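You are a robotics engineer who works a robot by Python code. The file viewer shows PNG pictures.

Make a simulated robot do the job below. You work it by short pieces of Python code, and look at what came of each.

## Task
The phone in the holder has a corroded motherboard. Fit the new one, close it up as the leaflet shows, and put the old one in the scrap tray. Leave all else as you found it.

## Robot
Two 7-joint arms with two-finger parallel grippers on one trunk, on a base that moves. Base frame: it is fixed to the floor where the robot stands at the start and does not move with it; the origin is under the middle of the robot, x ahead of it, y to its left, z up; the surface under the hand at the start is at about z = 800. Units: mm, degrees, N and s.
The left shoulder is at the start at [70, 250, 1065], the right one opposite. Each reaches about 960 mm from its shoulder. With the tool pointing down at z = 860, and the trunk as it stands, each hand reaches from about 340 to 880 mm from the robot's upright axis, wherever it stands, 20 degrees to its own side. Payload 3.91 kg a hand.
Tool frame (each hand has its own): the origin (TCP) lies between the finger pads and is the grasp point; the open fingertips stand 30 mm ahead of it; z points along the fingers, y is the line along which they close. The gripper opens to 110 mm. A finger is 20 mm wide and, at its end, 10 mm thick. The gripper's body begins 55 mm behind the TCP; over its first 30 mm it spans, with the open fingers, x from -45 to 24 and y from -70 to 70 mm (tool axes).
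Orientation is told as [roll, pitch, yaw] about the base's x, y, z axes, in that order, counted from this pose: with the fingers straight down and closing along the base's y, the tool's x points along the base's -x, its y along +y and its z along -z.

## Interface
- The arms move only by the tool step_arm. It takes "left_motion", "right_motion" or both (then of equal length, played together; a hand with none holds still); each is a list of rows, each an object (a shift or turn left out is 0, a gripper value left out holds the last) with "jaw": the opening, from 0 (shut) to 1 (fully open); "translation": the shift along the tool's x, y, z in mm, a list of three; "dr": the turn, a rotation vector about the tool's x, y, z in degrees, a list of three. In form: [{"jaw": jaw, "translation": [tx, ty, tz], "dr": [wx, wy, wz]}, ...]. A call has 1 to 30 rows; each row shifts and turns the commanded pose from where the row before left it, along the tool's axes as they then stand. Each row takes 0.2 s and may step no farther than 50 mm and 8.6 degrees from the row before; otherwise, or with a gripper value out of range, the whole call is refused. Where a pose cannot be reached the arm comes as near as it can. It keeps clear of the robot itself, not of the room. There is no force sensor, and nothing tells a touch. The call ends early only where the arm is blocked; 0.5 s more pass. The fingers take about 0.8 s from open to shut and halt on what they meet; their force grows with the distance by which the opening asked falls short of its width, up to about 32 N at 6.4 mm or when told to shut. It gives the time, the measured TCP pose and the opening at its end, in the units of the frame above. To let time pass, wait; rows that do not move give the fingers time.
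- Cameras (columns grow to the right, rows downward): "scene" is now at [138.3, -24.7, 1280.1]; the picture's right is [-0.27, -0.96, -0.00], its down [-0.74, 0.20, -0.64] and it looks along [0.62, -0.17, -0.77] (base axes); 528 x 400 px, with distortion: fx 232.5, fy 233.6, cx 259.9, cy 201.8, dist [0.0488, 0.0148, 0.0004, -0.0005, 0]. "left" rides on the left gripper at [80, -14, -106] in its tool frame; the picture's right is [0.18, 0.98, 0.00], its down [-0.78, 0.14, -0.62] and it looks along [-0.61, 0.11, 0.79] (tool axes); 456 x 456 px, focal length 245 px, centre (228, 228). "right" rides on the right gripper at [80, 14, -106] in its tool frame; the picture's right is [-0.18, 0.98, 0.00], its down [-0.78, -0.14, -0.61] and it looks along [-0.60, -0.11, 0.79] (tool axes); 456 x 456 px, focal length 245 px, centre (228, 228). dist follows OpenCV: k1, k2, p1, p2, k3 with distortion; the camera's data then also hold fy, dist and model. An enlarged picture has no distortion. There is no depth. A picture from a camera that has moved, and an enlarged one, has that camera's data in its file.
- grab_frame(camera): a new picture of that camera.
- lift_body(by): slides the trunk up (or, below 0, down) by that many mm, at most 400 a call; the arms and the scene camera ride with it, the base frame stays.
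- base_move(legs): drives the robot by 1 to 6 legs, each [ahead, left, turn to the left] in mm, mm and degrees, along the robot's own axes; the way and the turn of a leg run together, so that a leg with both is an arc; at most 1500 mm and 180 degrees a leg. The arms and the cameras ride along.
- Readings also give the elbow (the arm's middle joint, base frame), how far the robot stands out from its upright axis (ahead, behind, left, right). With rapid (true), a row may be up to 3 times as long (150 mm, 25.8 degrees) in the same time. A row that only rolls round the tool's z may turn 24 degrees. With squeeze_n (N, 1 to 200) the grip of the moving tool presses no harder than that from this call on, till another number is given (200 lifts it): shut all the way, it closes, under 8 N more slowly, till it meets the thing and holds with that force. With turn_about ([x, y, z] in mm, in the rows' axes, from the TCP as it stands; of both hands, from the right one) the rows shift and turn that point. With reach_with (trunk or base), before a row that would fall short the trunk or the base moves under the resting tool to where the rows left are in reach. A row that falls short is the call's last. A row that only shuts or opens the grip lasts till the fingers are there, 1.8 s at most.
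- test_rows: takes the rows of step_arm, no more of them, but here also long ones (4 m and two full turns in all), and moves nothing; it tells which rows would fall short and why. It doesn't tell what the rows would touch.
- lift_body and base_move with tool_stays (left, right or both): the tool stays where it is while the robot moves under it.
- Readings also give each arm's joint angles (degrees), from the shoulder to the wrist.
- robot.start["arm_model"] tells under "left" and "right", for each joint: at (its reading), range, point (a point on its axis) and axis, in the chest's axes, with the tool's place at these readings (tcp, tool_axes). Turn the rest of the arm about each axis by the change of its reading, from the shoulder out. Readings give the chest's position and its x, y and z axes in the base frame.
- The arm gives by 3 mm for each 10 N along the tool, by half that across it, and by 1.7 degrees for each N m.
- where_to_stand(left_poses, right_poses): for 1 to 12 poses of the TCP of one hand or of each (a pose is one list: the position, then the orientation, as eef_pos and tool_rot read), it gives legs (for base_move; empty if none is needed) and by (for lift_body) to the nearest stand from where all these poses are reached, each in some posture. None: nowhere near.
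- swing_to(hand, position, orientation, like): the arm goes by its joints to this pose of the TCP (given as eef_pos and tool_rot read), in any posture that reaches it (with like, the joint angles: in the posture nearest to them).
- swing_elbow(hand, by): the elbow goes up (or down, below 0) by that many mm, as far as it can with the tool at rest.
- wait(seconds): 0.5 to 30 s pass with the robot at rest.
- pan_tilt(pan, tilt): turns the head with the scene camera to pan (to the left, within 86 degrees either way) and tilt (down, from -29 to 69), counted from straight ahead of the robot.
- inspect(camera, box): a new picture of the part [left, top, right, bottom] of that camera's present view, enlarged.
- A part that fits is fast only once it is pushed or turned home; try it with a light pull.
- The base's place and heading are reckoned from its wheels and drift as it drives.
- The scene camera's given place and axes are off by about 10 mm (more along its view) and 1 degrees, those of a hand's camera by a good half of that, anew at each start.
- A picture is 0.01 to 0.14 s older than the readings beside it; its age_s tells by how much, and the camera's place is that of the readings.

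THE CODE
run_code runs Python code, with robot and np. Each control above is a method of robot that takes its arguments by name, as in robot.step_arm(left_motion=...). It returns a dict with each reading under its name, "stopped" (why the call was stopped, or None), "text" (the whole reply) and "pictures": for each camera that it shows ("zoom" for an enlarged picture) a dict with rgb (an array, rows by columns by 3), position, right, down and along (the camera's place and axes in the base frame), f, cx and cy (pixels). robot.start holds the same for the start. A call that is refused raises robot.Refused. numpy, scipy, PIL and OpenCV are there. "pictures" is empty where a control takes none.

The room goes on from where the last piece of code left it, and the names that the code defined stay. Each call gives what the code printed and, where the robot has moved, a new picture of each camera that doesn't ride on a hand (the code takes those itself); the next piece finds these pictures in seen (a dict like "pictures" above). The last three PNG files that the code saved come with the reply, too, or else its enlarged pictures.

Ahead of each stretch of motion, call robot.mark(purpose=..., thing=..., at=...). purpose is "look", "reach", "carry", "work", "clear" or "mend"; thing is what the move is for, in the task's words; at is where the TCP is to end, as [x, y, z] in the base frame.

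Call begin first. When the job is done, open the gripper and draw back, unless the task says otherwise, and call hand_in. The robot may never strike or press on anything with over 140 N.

Request:
begin()

```text
The code runs in /workdir/runs/start0.
time_s: 0.0
left_eef_pos: [498.3, 52.3, 1016.5]
left_tool_rot: [0.1, 0.1, 0.0]
left_width: 110.0
left_joint angles: [86.2, 22.4, -63.2, 107.5, 94.3, -115.2, 85.2]
left_elbow: [445.8, 388.9, 1049.7]
right_eef_pos: [430.7, -386.8, 1003.2]
right_tool_rot: [0.1, 0.0, -0.1]
right_width: 110.2
right_joint angles: [70.3, 72.8, -44.7, 123.1, -80.0, 115.1, -129.8]
right_elbow: [196.9, -629.9, 1035.3]
trunk travel left (down, up): [-500.0, 440.0]
robot x, y, heading: [-1.9, -3.0, 0.1]
stands out: [543.0, 290.0, 462.0, 711.0]
chest position: [4.1, -1.5, 1065.0]
chest axes: [[1.0, 0.0, -0.0035], [0.0, 1.0, 0.0012], [0.0035, -0.0012, 1.0]]
head pan, tilt: [-15.4, 49.8]
at 0 s; pictures: scene
```

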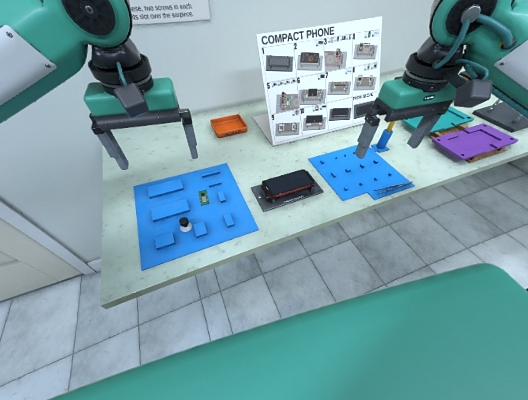

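```python
print(robot.start.keys())
from PIL import Image
import json
def save(p,name):
    Image.fromarray(p['rgb']).save(name)
def insp(cam,box,name):
    r=robot.inspect(camera=cam,box=box)
    p=r['pictures']['zoom']
    save(p,name)
    return p
p=insp('scene',[255,10,395,150],'a.png');print(p['rgb'].shape, {k:v for k,v in p.items() if k!='rgb'})
p=insp('scene',[120,150,270,280],'b.png')
p=insp('scene',[240,130,420,230],'c.png')
print(robot.start['arm_model'])
```

```text
dict_keys(['stopped', 'text', 'time_s', 'left_eef_pos', 'left_tool_rot', 'left_width', 'left_joint angles', 'left_elbow', 'right_eef_pos', 'right_tool_rot', 'right_width', 'right_joint angles', 'right_elbow', 'trunk travel left (down, up)', 'robot x, y, heading', 'stands out', 'chest position', 'chest axes', 'head pan, tilt', 'pictures', 'arm_model'])
(399, 528, 3) {'position': array([ 138.3,  -24.7, 1280.1]), 'right': array([-2.651e-01, -9.642e-01, -3.000e-04]), 'down': array([-0.7383,  0.2032, -0.6431]), 'along': array([ 0.6201, -0.1703, -0.7658]), 'f': 694.2, 'cx': 73.3, 'cy': 550.3, 'age_s': 0.027}
{'left': {'at': [86.2, 22.36, -63.16, 107.48, 94.28, -115.23, 85.21], 'range': [[-66.0, 170.0], [-23.0, 147.0], [-147.0, 147.0], [2.0, 144.0], [-164.0, 164.0], [-115.0, 115.0], [-172.0, 172.0]], 'point': [[66.3, 175.7, 0.3], [66.3, 251.3, 0.3], [177.0, 297.0, -6.8], [442.8, 387.0, -14.6], [471.3, 282.6, 37.5], [489.6, 56.0, 145.2], [490.0, 55.9, 90.2]], 'axis': [[0.0, -1.0, 0.0012], [0.0629, 0.0012, 0.998], [-0.923, -0.3803, 0.0586], [0.1153, -0.4186, -0.9008], [-0.073, 0.9008, -0.428], [-0.9965, -0.0835, -0.0059], [-0.006, 0.0015, 1.0]], 'slides': [False, False, False, False, False, False, False], 'tcp': [490.8, 55.7, -44.8], 'tool_axes': [[-1.0, 0.0, -0.006], [0.0, 1.0, -0.0015], [0.006, -0.0015,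 -1.0]]}, 'right': {'at': [70.32, 72.81, -44.66, 123.14, -80.01, 115.12, -129.76], 'range': [[-66.0, 170.0], [-23.0, 147.0], [-147.0, 147.0], [2.0, 144.0], [-164.0, 164.0], [-115.0, 115.0], [-172.0, 172.0]], 'point': [[66.3, -173.1, 0.8], [66.3, -248.7, 0.9], [99.7, -363.3, -10.8], [195.1, -626.7, -29.1], [277.6, -557.9, 24.7], [422.6, -382.6, 132.1], [422.9, -382.7, 77.1]], 'axis': [[0.0, -1.0, 0.0012], [-0.3335, -0.0012, -0.9428], [0.2786, -0.9555, -0.0973], [-0.4062, -0.2091, 0.8895], [0.5764, 0.6967, 0.427], [-0.7687, 0.6395, -0.0057], [0.0061, -0.0016, -1.0]], 'slides': [False, False, False, False, False, False, False], 'tcp': [423.8, -382.9, -57.9], 'tool_axes': [[-1.0, -0.0001, -0.0061], [0.0, 1.0, -0.0016], [0.0061, -0.0016, -1.0]]}}
at 0 s; pictures: a.png, b.png, c.png
```

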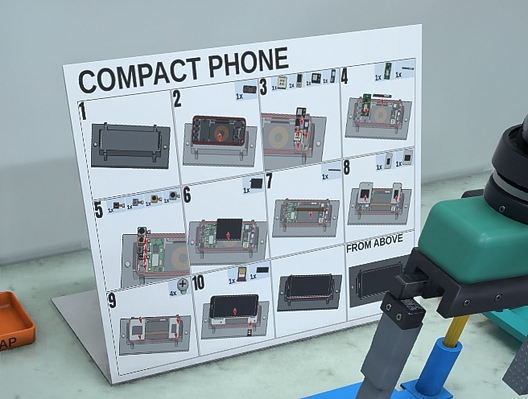

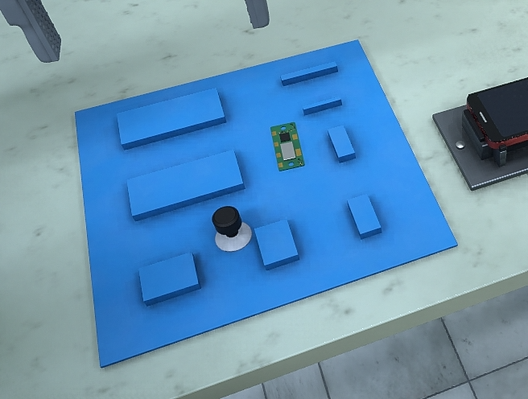

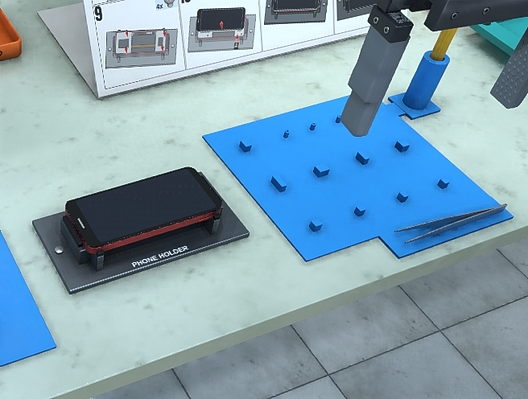

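```python
def inspbig(cam,box,name,s=2):
    r=robot.inspect(camera=cam,box=box)
    p=r['pictures']['zoom']
    im=Image.fromarray(p['rgb']);im=im.resize((im.width*s,im.height*s),Image.LANCZOS);im.save(name)
    return p
p=inspbig('scene',[258,28,326,82],'a.png')
p=inspbig('scene',[318,22,386,76],'b.png')
p=inspbig('scene',[262,72,330,126],'c.png')
```

```text
at 0 s; pictures: a.png, b.png, c.png
```

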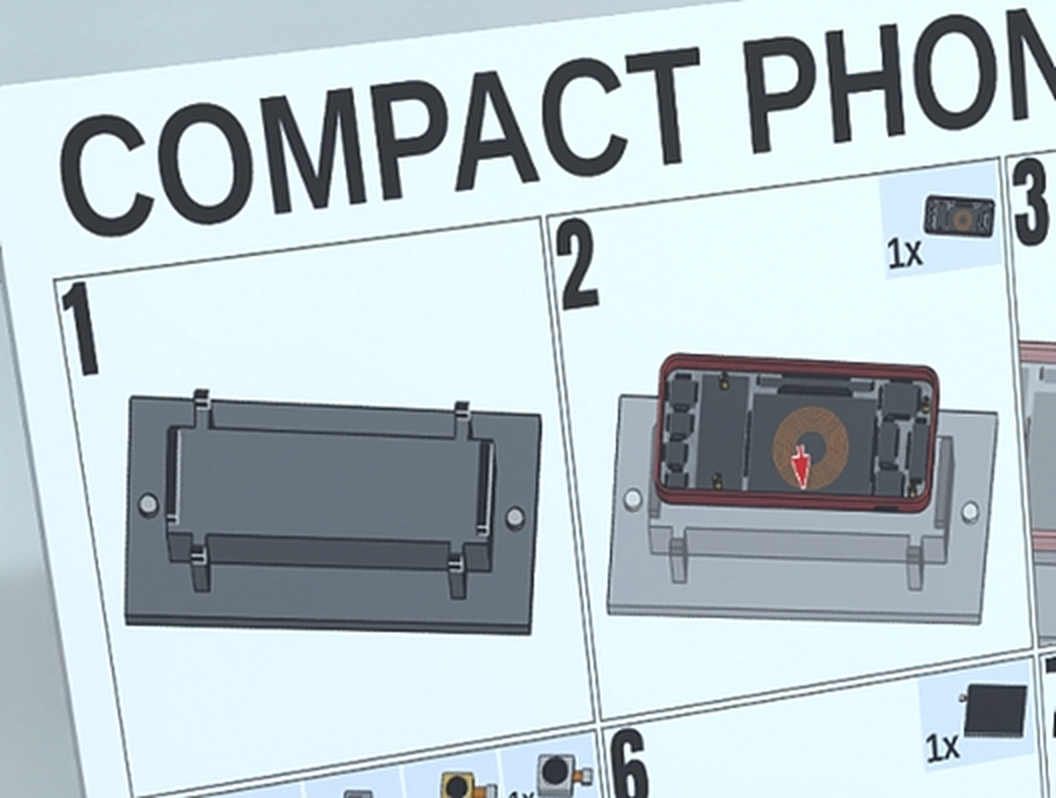

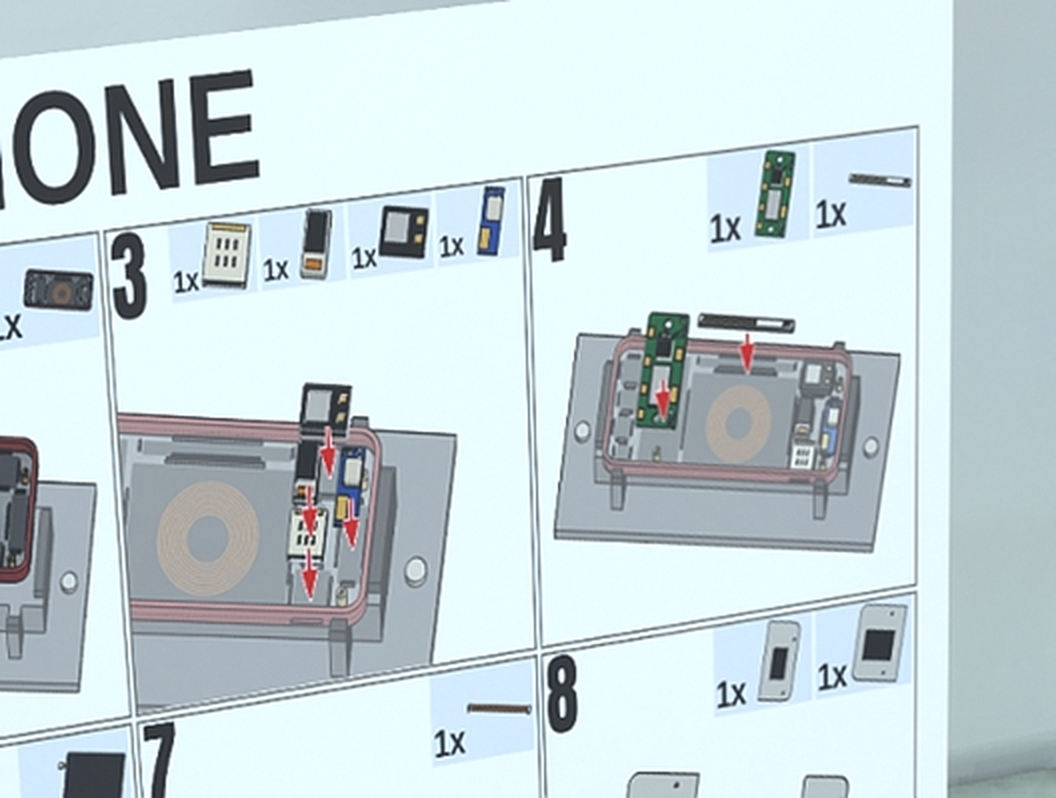

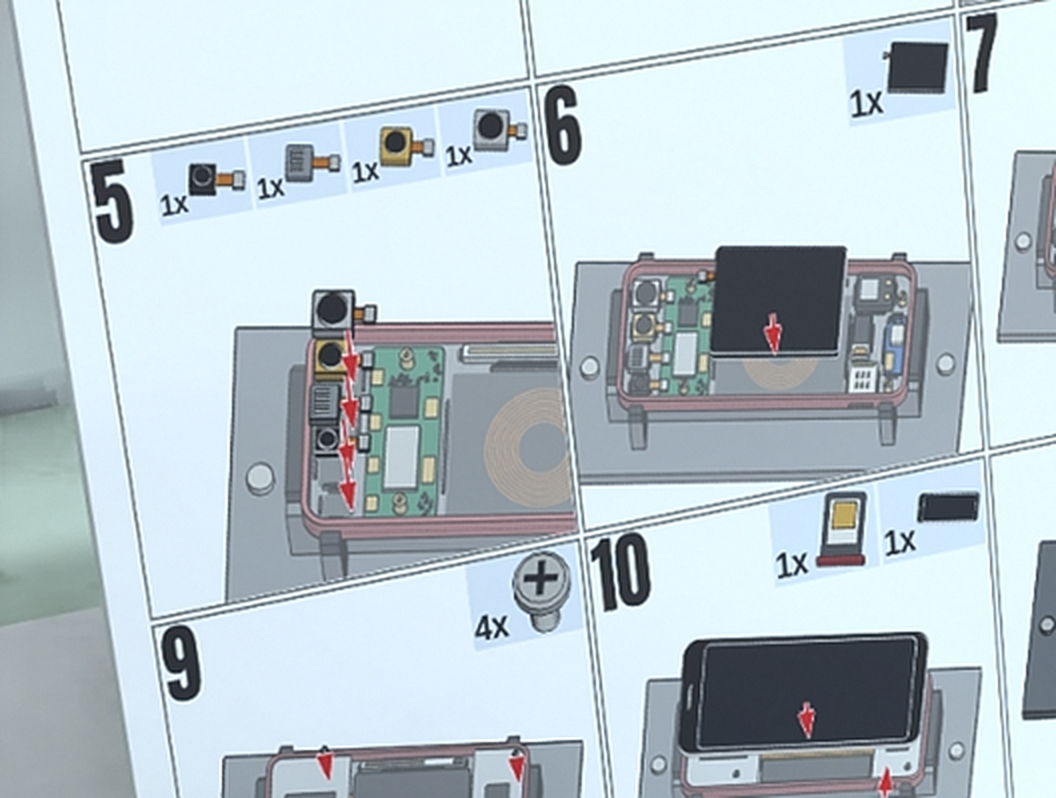

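```python
p=inspbig('scene',[318,62,386,116],'a.png')
p=inspbig('scene',[268,96,336,150],'b.png')
p=inspbig('scene',[110,0,230,60],'c.png')
```

```text
at 0 s; pictures: a.png, b.png, c.png
```

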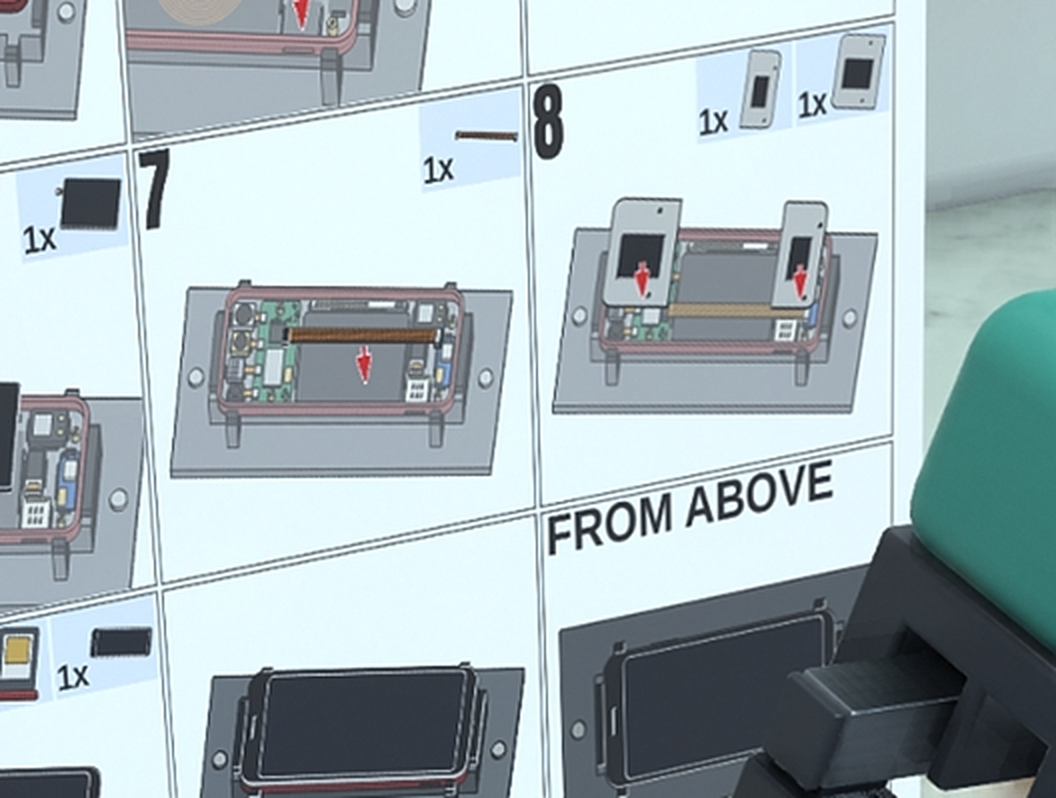

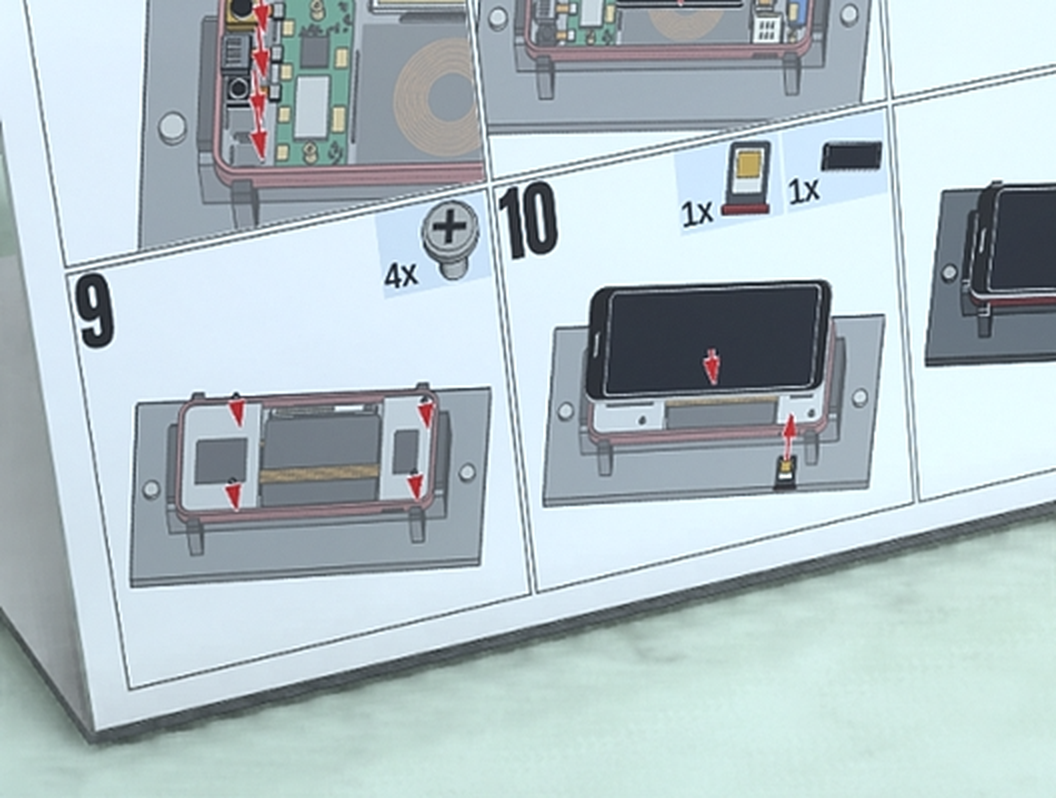

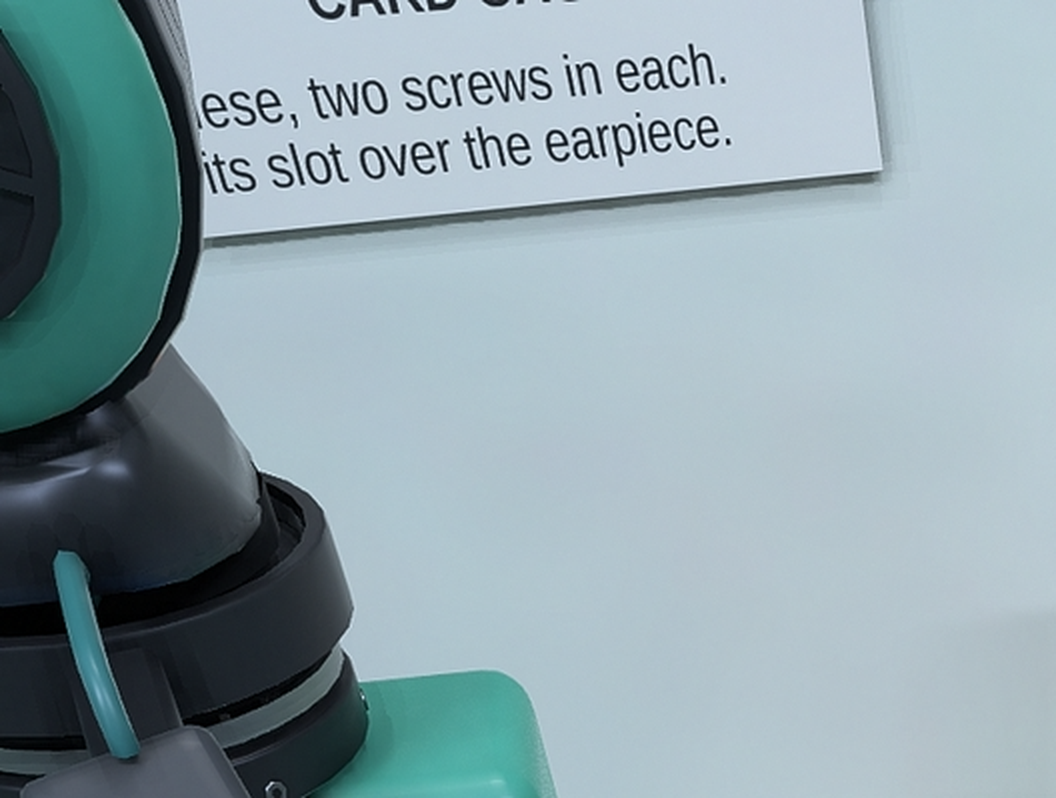

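```python
for c,n in (('left','a.png'),('right','b.png')):
    r=robot.grab_frame(camera=c);p=r['pictures'][c]
    Image.fromarray(p['rgb']).resize((912,912),Image.LANCZOS).save(n)
    print({k:v for k,v in p.items() if k!='rgb'})
p=inspbig('scene',[390,60,528,190],'c.png')
print(r.keys())
```

```text
{'position': array([ 418.1,   38.5, 1121. ]), 'right': array([-0.1765,  0.9843,  0.0019]), 'down': array([0.7761, 0.138 , 0.6154]), 'along': array([ 0.6055,  0.1101, -0.7882]), 'f': 245.4, 'cx': 228.0, 'cy': 228.0, 'age_s': 0.035}
{'position': array([ 349.1, -371.5, 1109. ]), 'right': array([ 1.788e-01,  9.839e-01, -2.000e-04]), 'down': array([ 0.7764, -0.141 ,  0.6142]), 'along': array([ 0.6043, -0.1099, -0.7891]), 'f': 245.4, 'cx': 228.0, 'cy': 228.0, 'age_s': 0.02}
dict_keys(['stopped', 'text', 'taken', 'pictures'])
at 0 s; pictures: a.png, b.png, c.png
```

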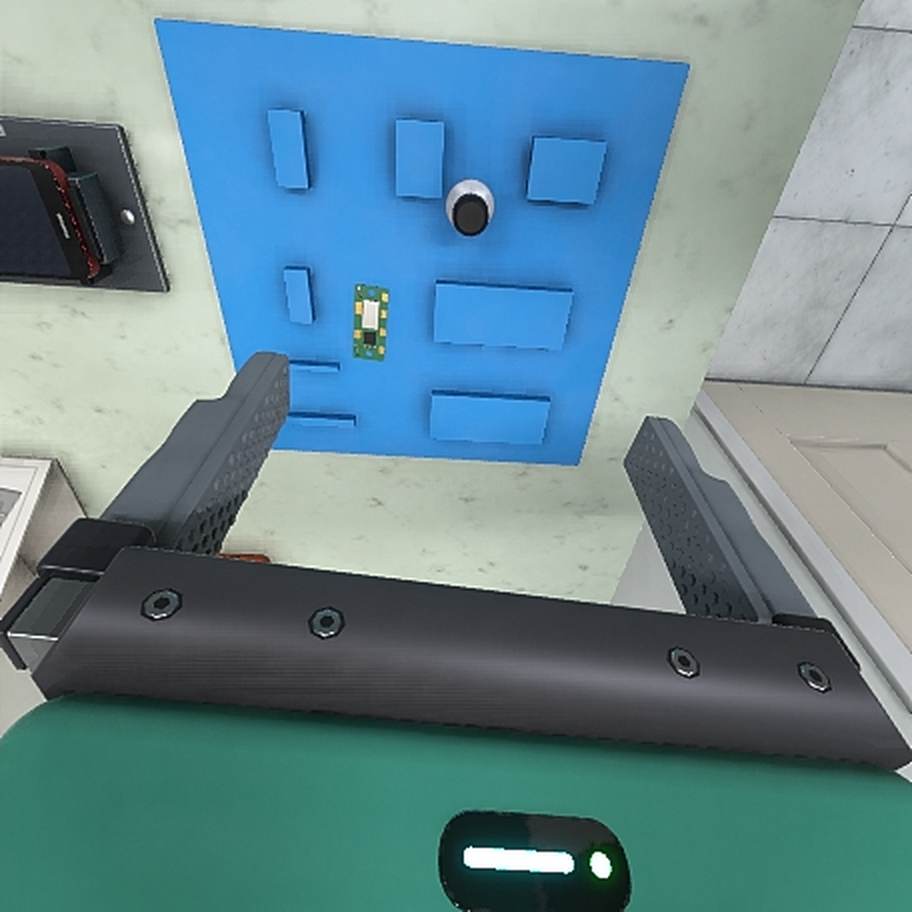

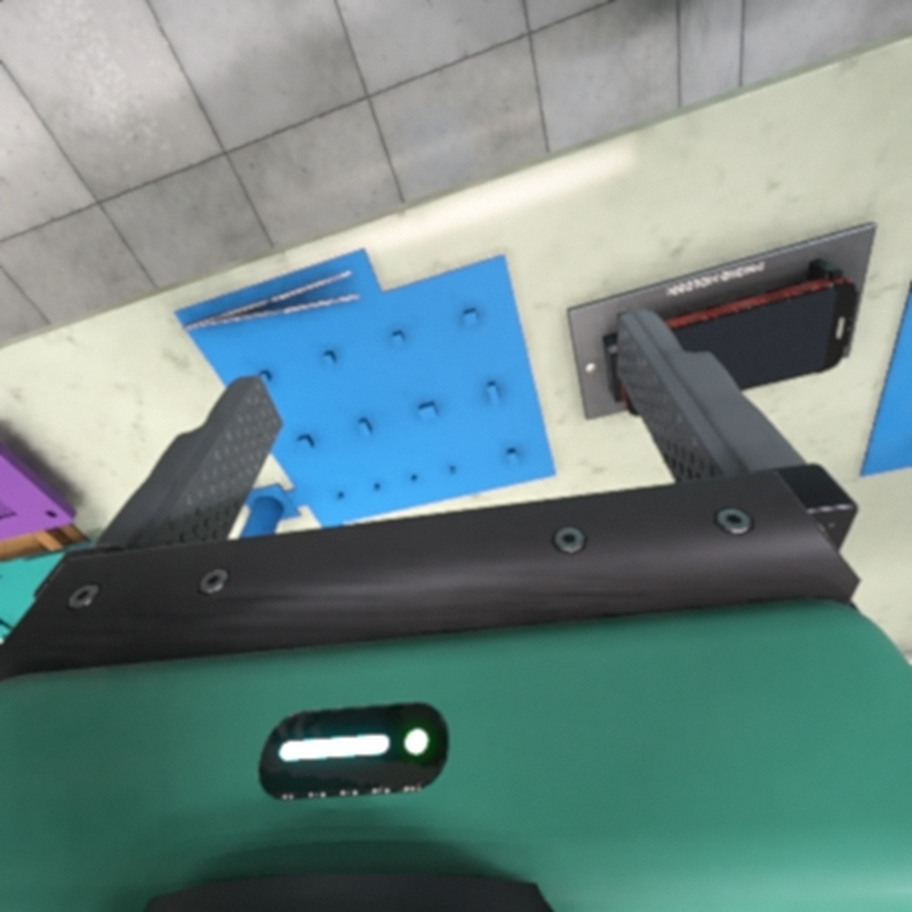

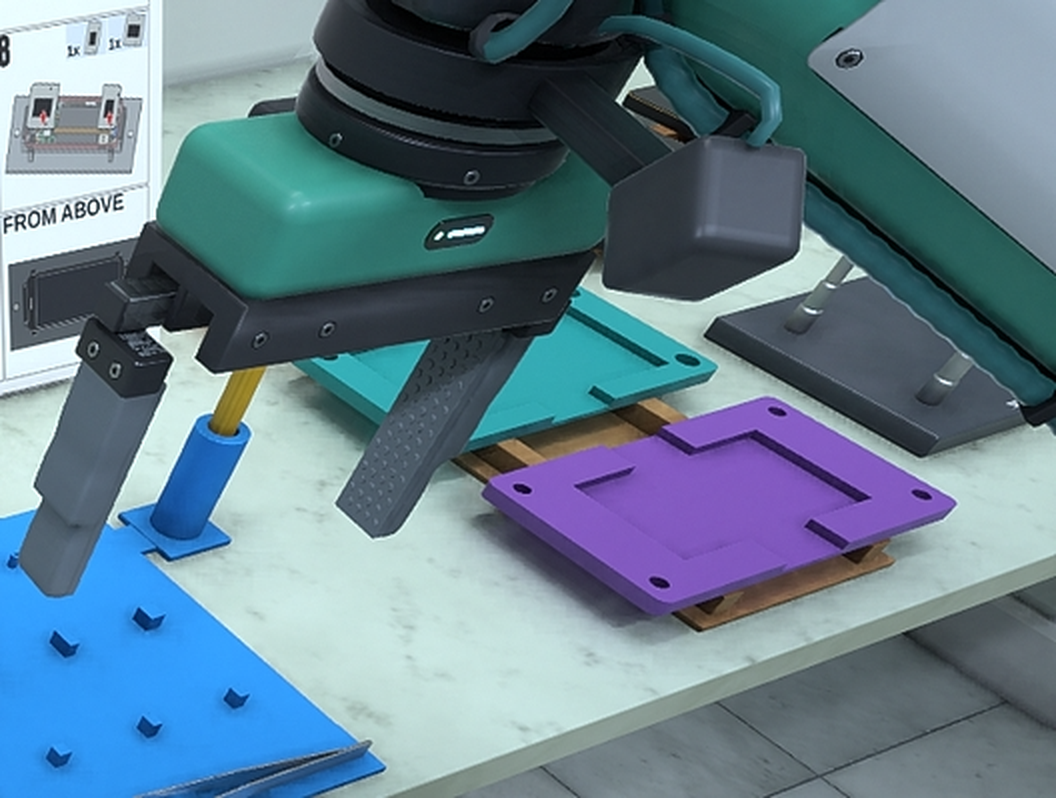

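```python
robot.mark(purpose="look",thing="wall notice",at=[498,52,1016])
r=robot.pan_tilt(pan=0,tilt=15)
print(r['text'])
r=robot.grab_frame(camera='scene');p=r['pictures']['scene']
Image.fromarray(p['rgb']).resize((1056,800),Image.LANCZOS).save('a.png')
```

```text
time_s: 1.4
left_eef_pos: [498.7, 52.5, 1016.7]
left_tool_rot: [0.1, 0.1, 0.0]
left_width: 110.0
left_joint angles: [86.2, 22.3, -63.2, 107.4, 94.3, -115.3, 85.1]
left_elbow: [445.8, 386.8, 1049.8]
right_eef_pos: [431.0, -386.6, 1003.0]
right_tool_rot: [0.1, 0.1, -0.1]
right_width: 110.2
right_joint angles: [70.3, 72.7, -44.7, 123.1, -80.0, 115.1, -129.8]
right_elbow: [196.9, -629.9, 1035.3]
trunk travel left (down, up): [-500.0, 440.0]
robot x, y, heading: [-1.9, -3.0, 0.1]
stands out: [543.0, 290.0, 461.0, 711.0]
chest position: [4.1, -1.5, 1065.0]
chest axes: [[1.0, 0.0, -0.0035], [0.0, 1.0, 0.0012], [0.0035, -0.0012, 1.0]]
head pan, tilt: [0.1, 15.0]
at 1 s; pictures: scene, a.png
```

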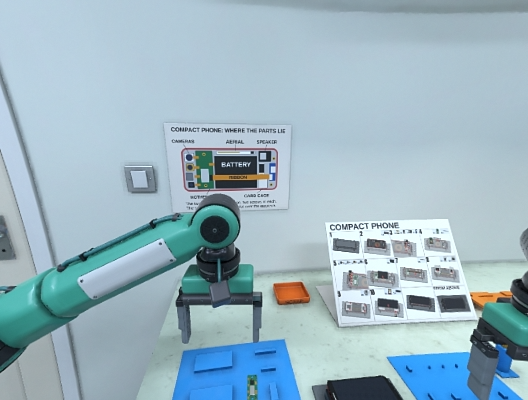

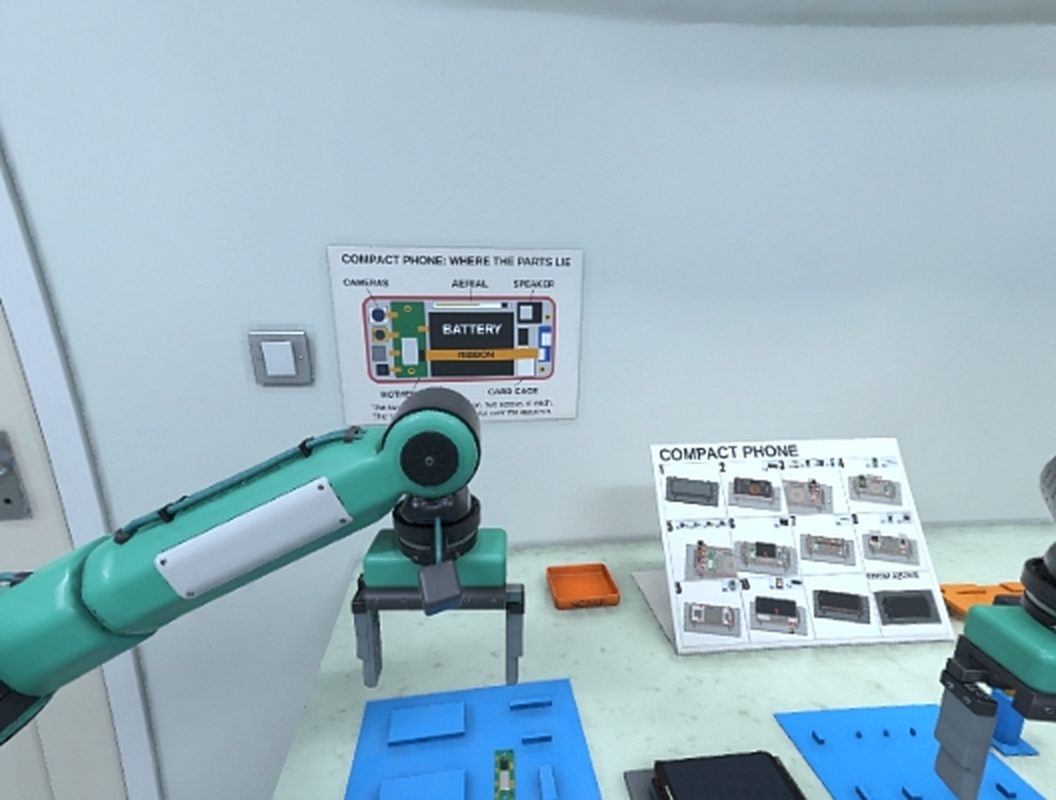

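```python
p=inspbig('scene',[160,118,296,218],'a.png')
p=inspbig('scene',[260,270,330,320],'b.png')
p=inspbig('scene',[400,260,528,360],'c.png')
```

```text
at 1 s; pictures: a.png, b.png, c.png
```

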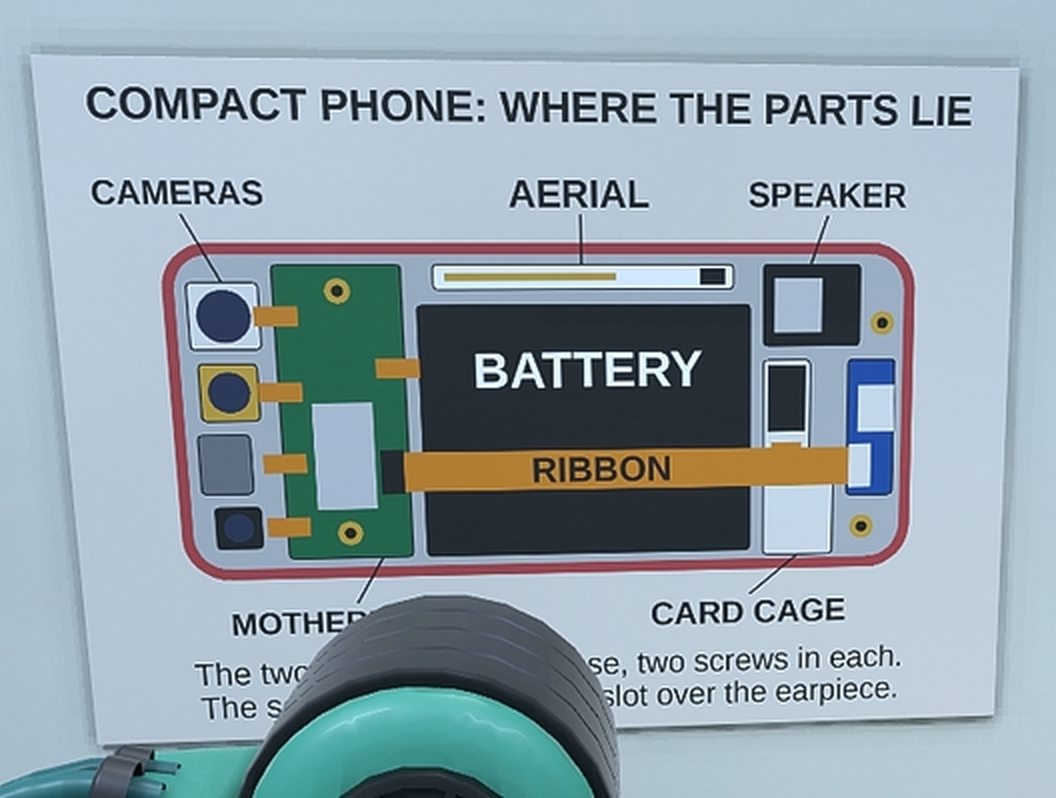

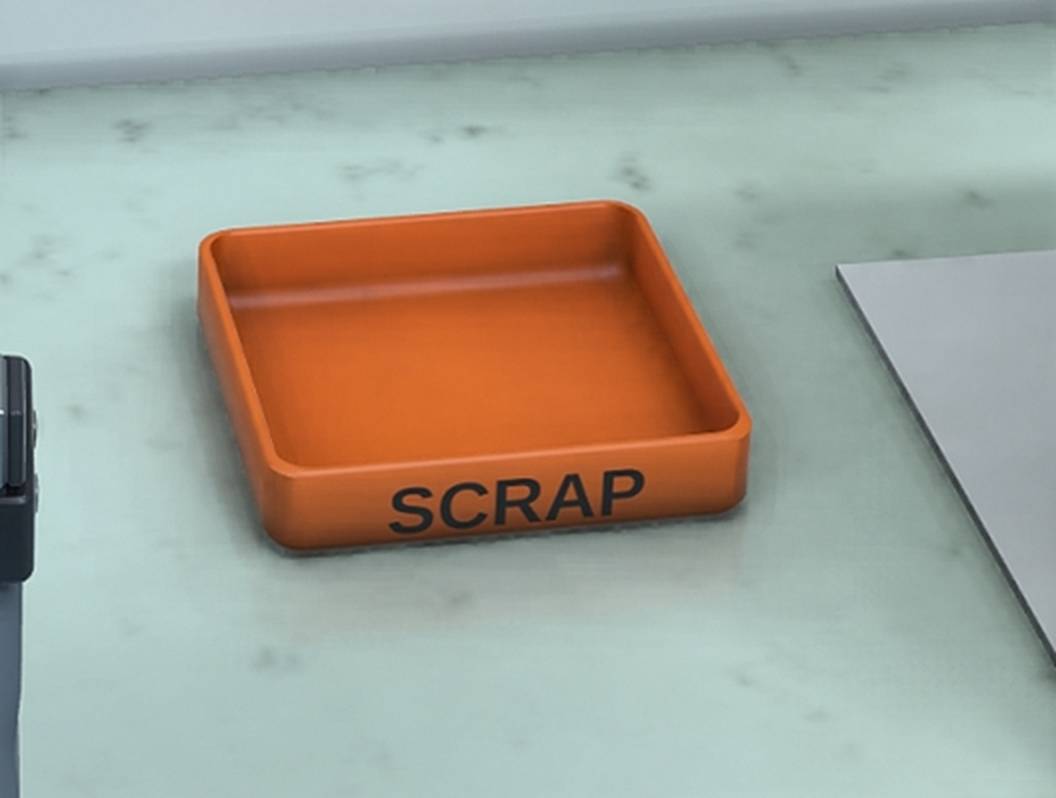

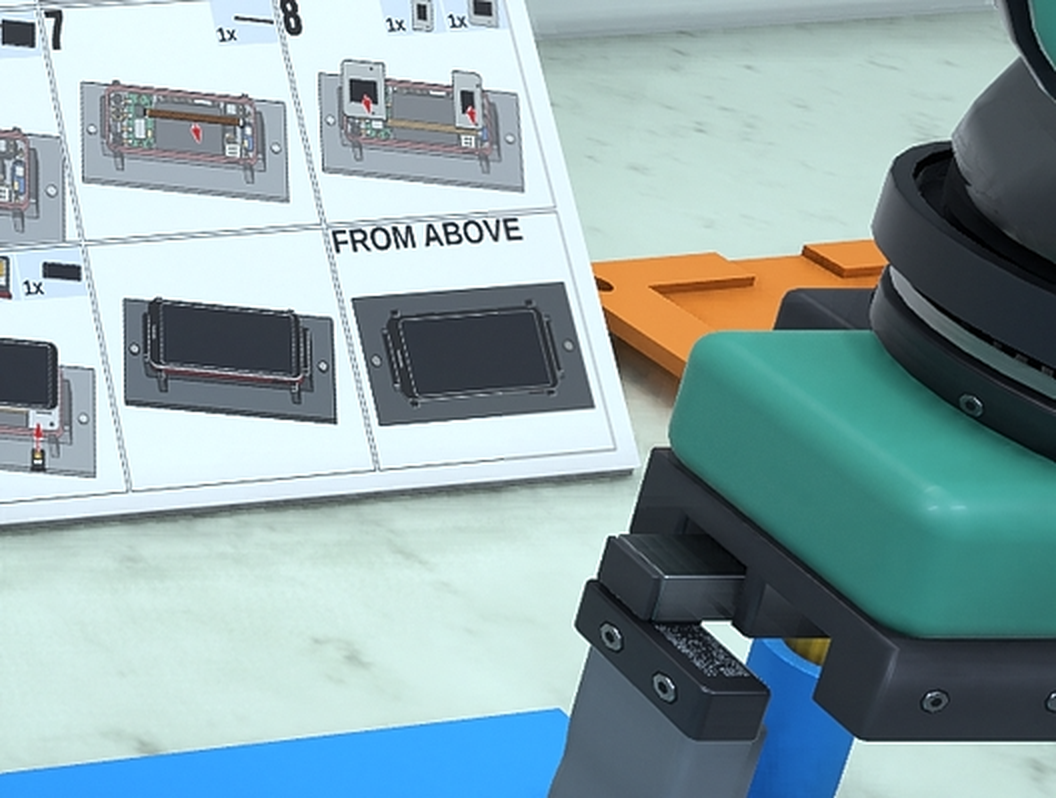

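```python
robot.mark(purpose="look",thing="phone in the holder",at=[498,52,1016])
r=robot.pan_tilt(pan=-18,tilt=52)
r=robot.grab_frame(camera='scene');p=r['pictures']['scene']
print({k:v for k,v in p.items() if k!='rgb'})
Image.fromarray(p['rgb']).resize((1056,800),Image.LANCZOS).save('a.png')
```

```text
{'position': array([ 134.8,  -27.7, 1276.8]), 'right': array([-3.085e-01, -9.512e-01, -1.000e-04]), 'down': array([-0.7512,  0.2437, -0.6134]), 'along': array([ 0.5835, -0.1892, -0.7897]), 'f': 232.5, 'cx': 259.9, 'cy': 201.8, 'fy': 233.6, 'dist': array([ 0.0488,  0.0148,  0.0004, -0.0005,  0.    ]), 'model': 'radial', 'age_s': 0.021}
at 3 s; pictures: scene, a.png
```

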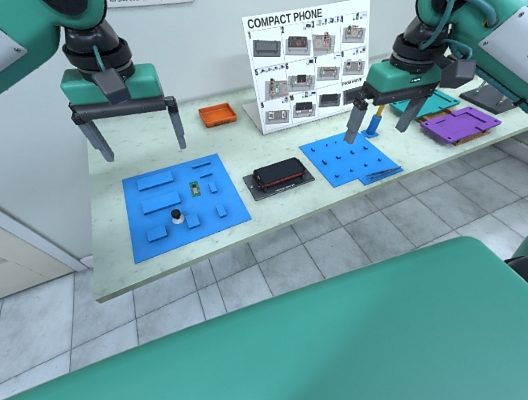

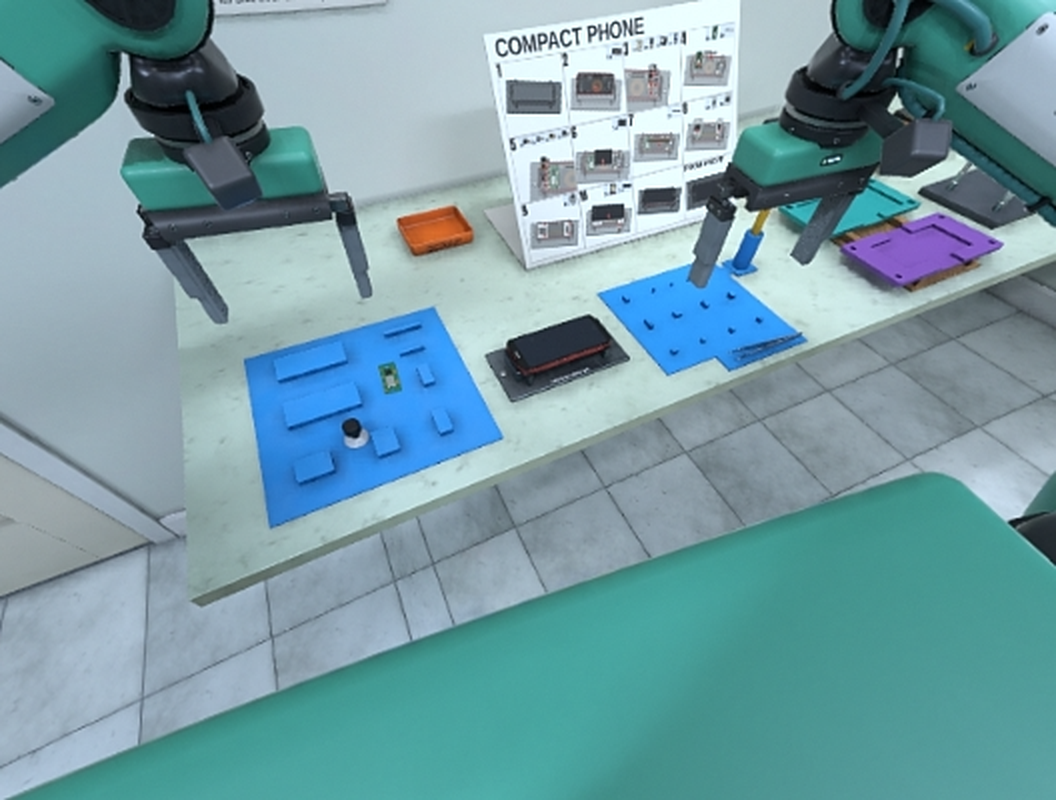

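```python
Z={}
Z['s_phone']=inspbig('scene',[238,145,322,208],'a.png')
Z['s_cup']=inspbig('scene',[150,170,234,233],'b.png')
Z['s_rmat']=inspbig('scene',[296,100,412,190],'c.png')
```

```text
at 3 s; pictures: a.png, b.png, c.png
```

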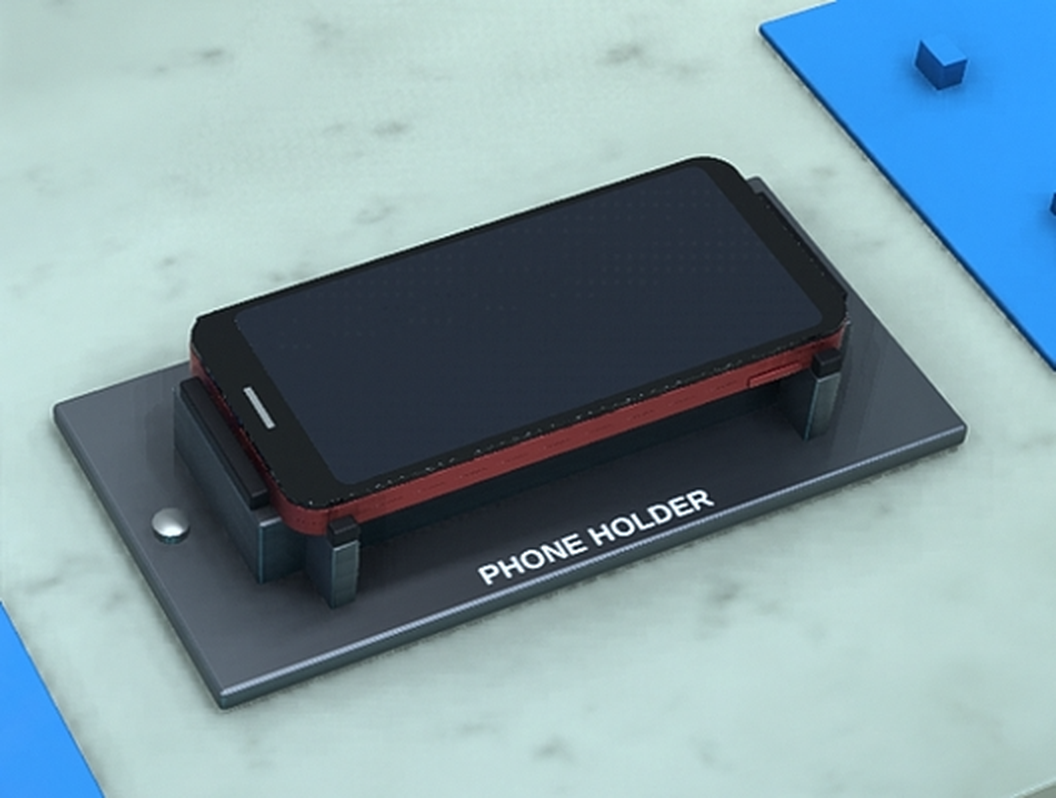

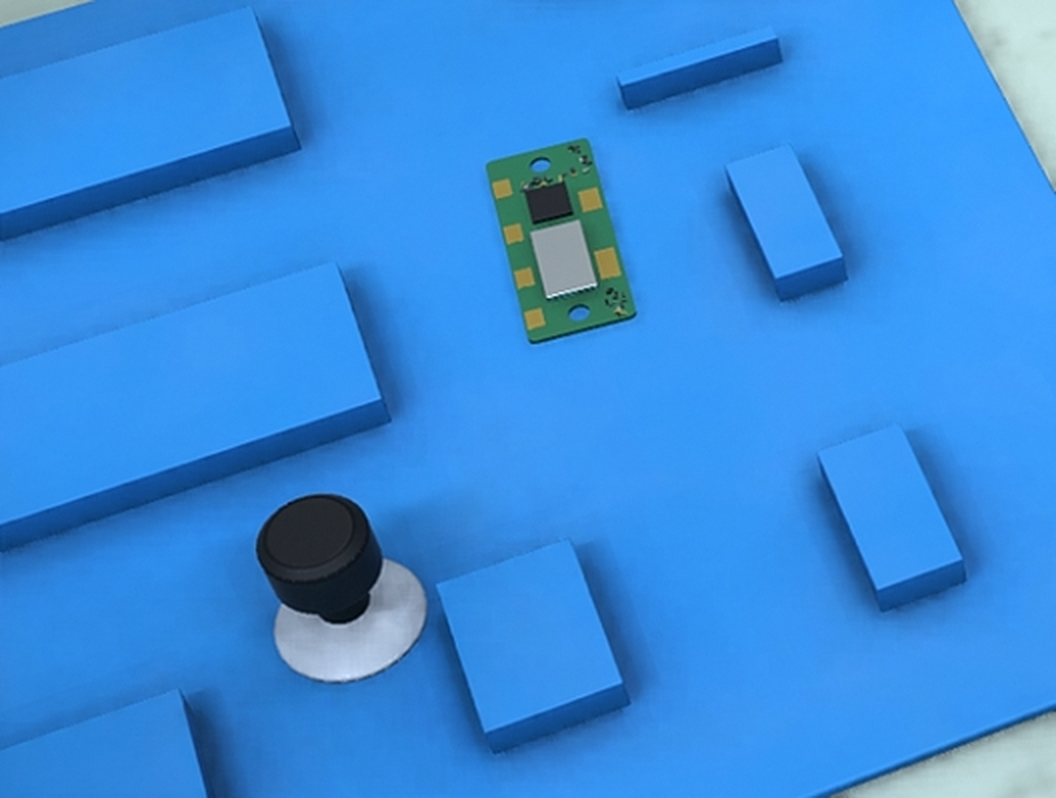

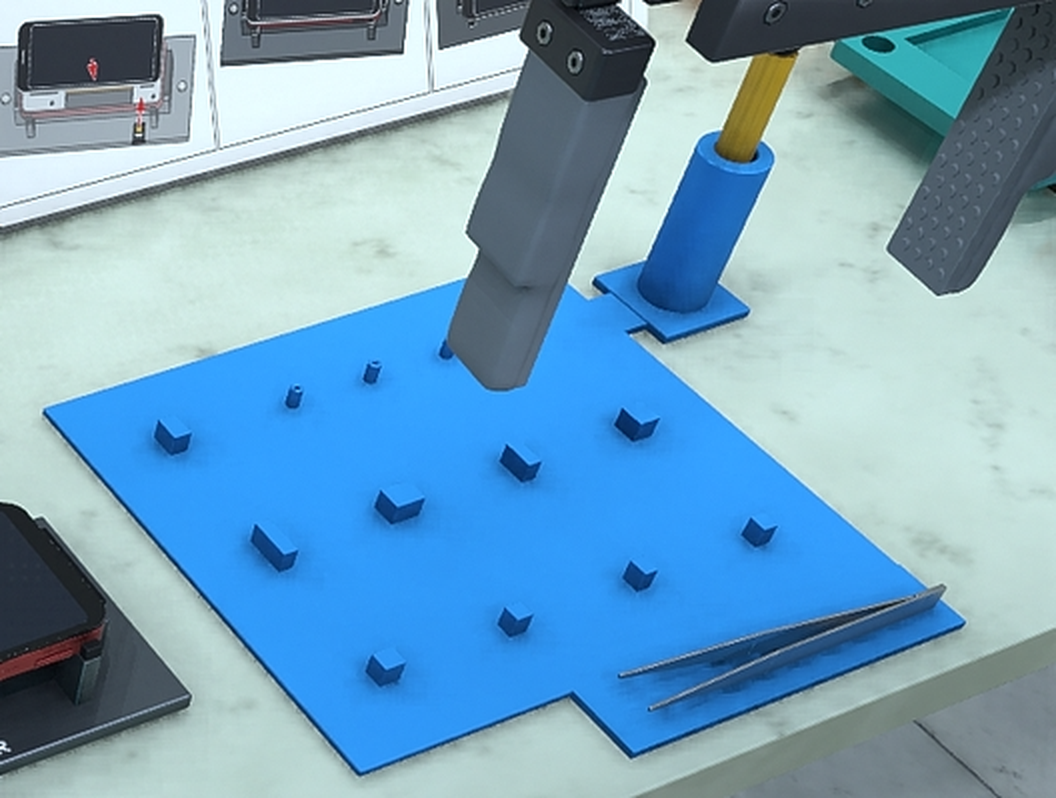

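```python
Z['l_cup']=inspbig('left',[190,50,270,130],'a.png')
Z['l_board']=inspbig('left',[140,120,220,200],'b.png')
Z['l_phone']=inspbig('left',[0,55,95,150],'c.png')
print(Z['l_cup']['rgb'].shape)
```

```text
(456, 456, 3)
at 3 s; pictures: a.png, b.png, c.png
```

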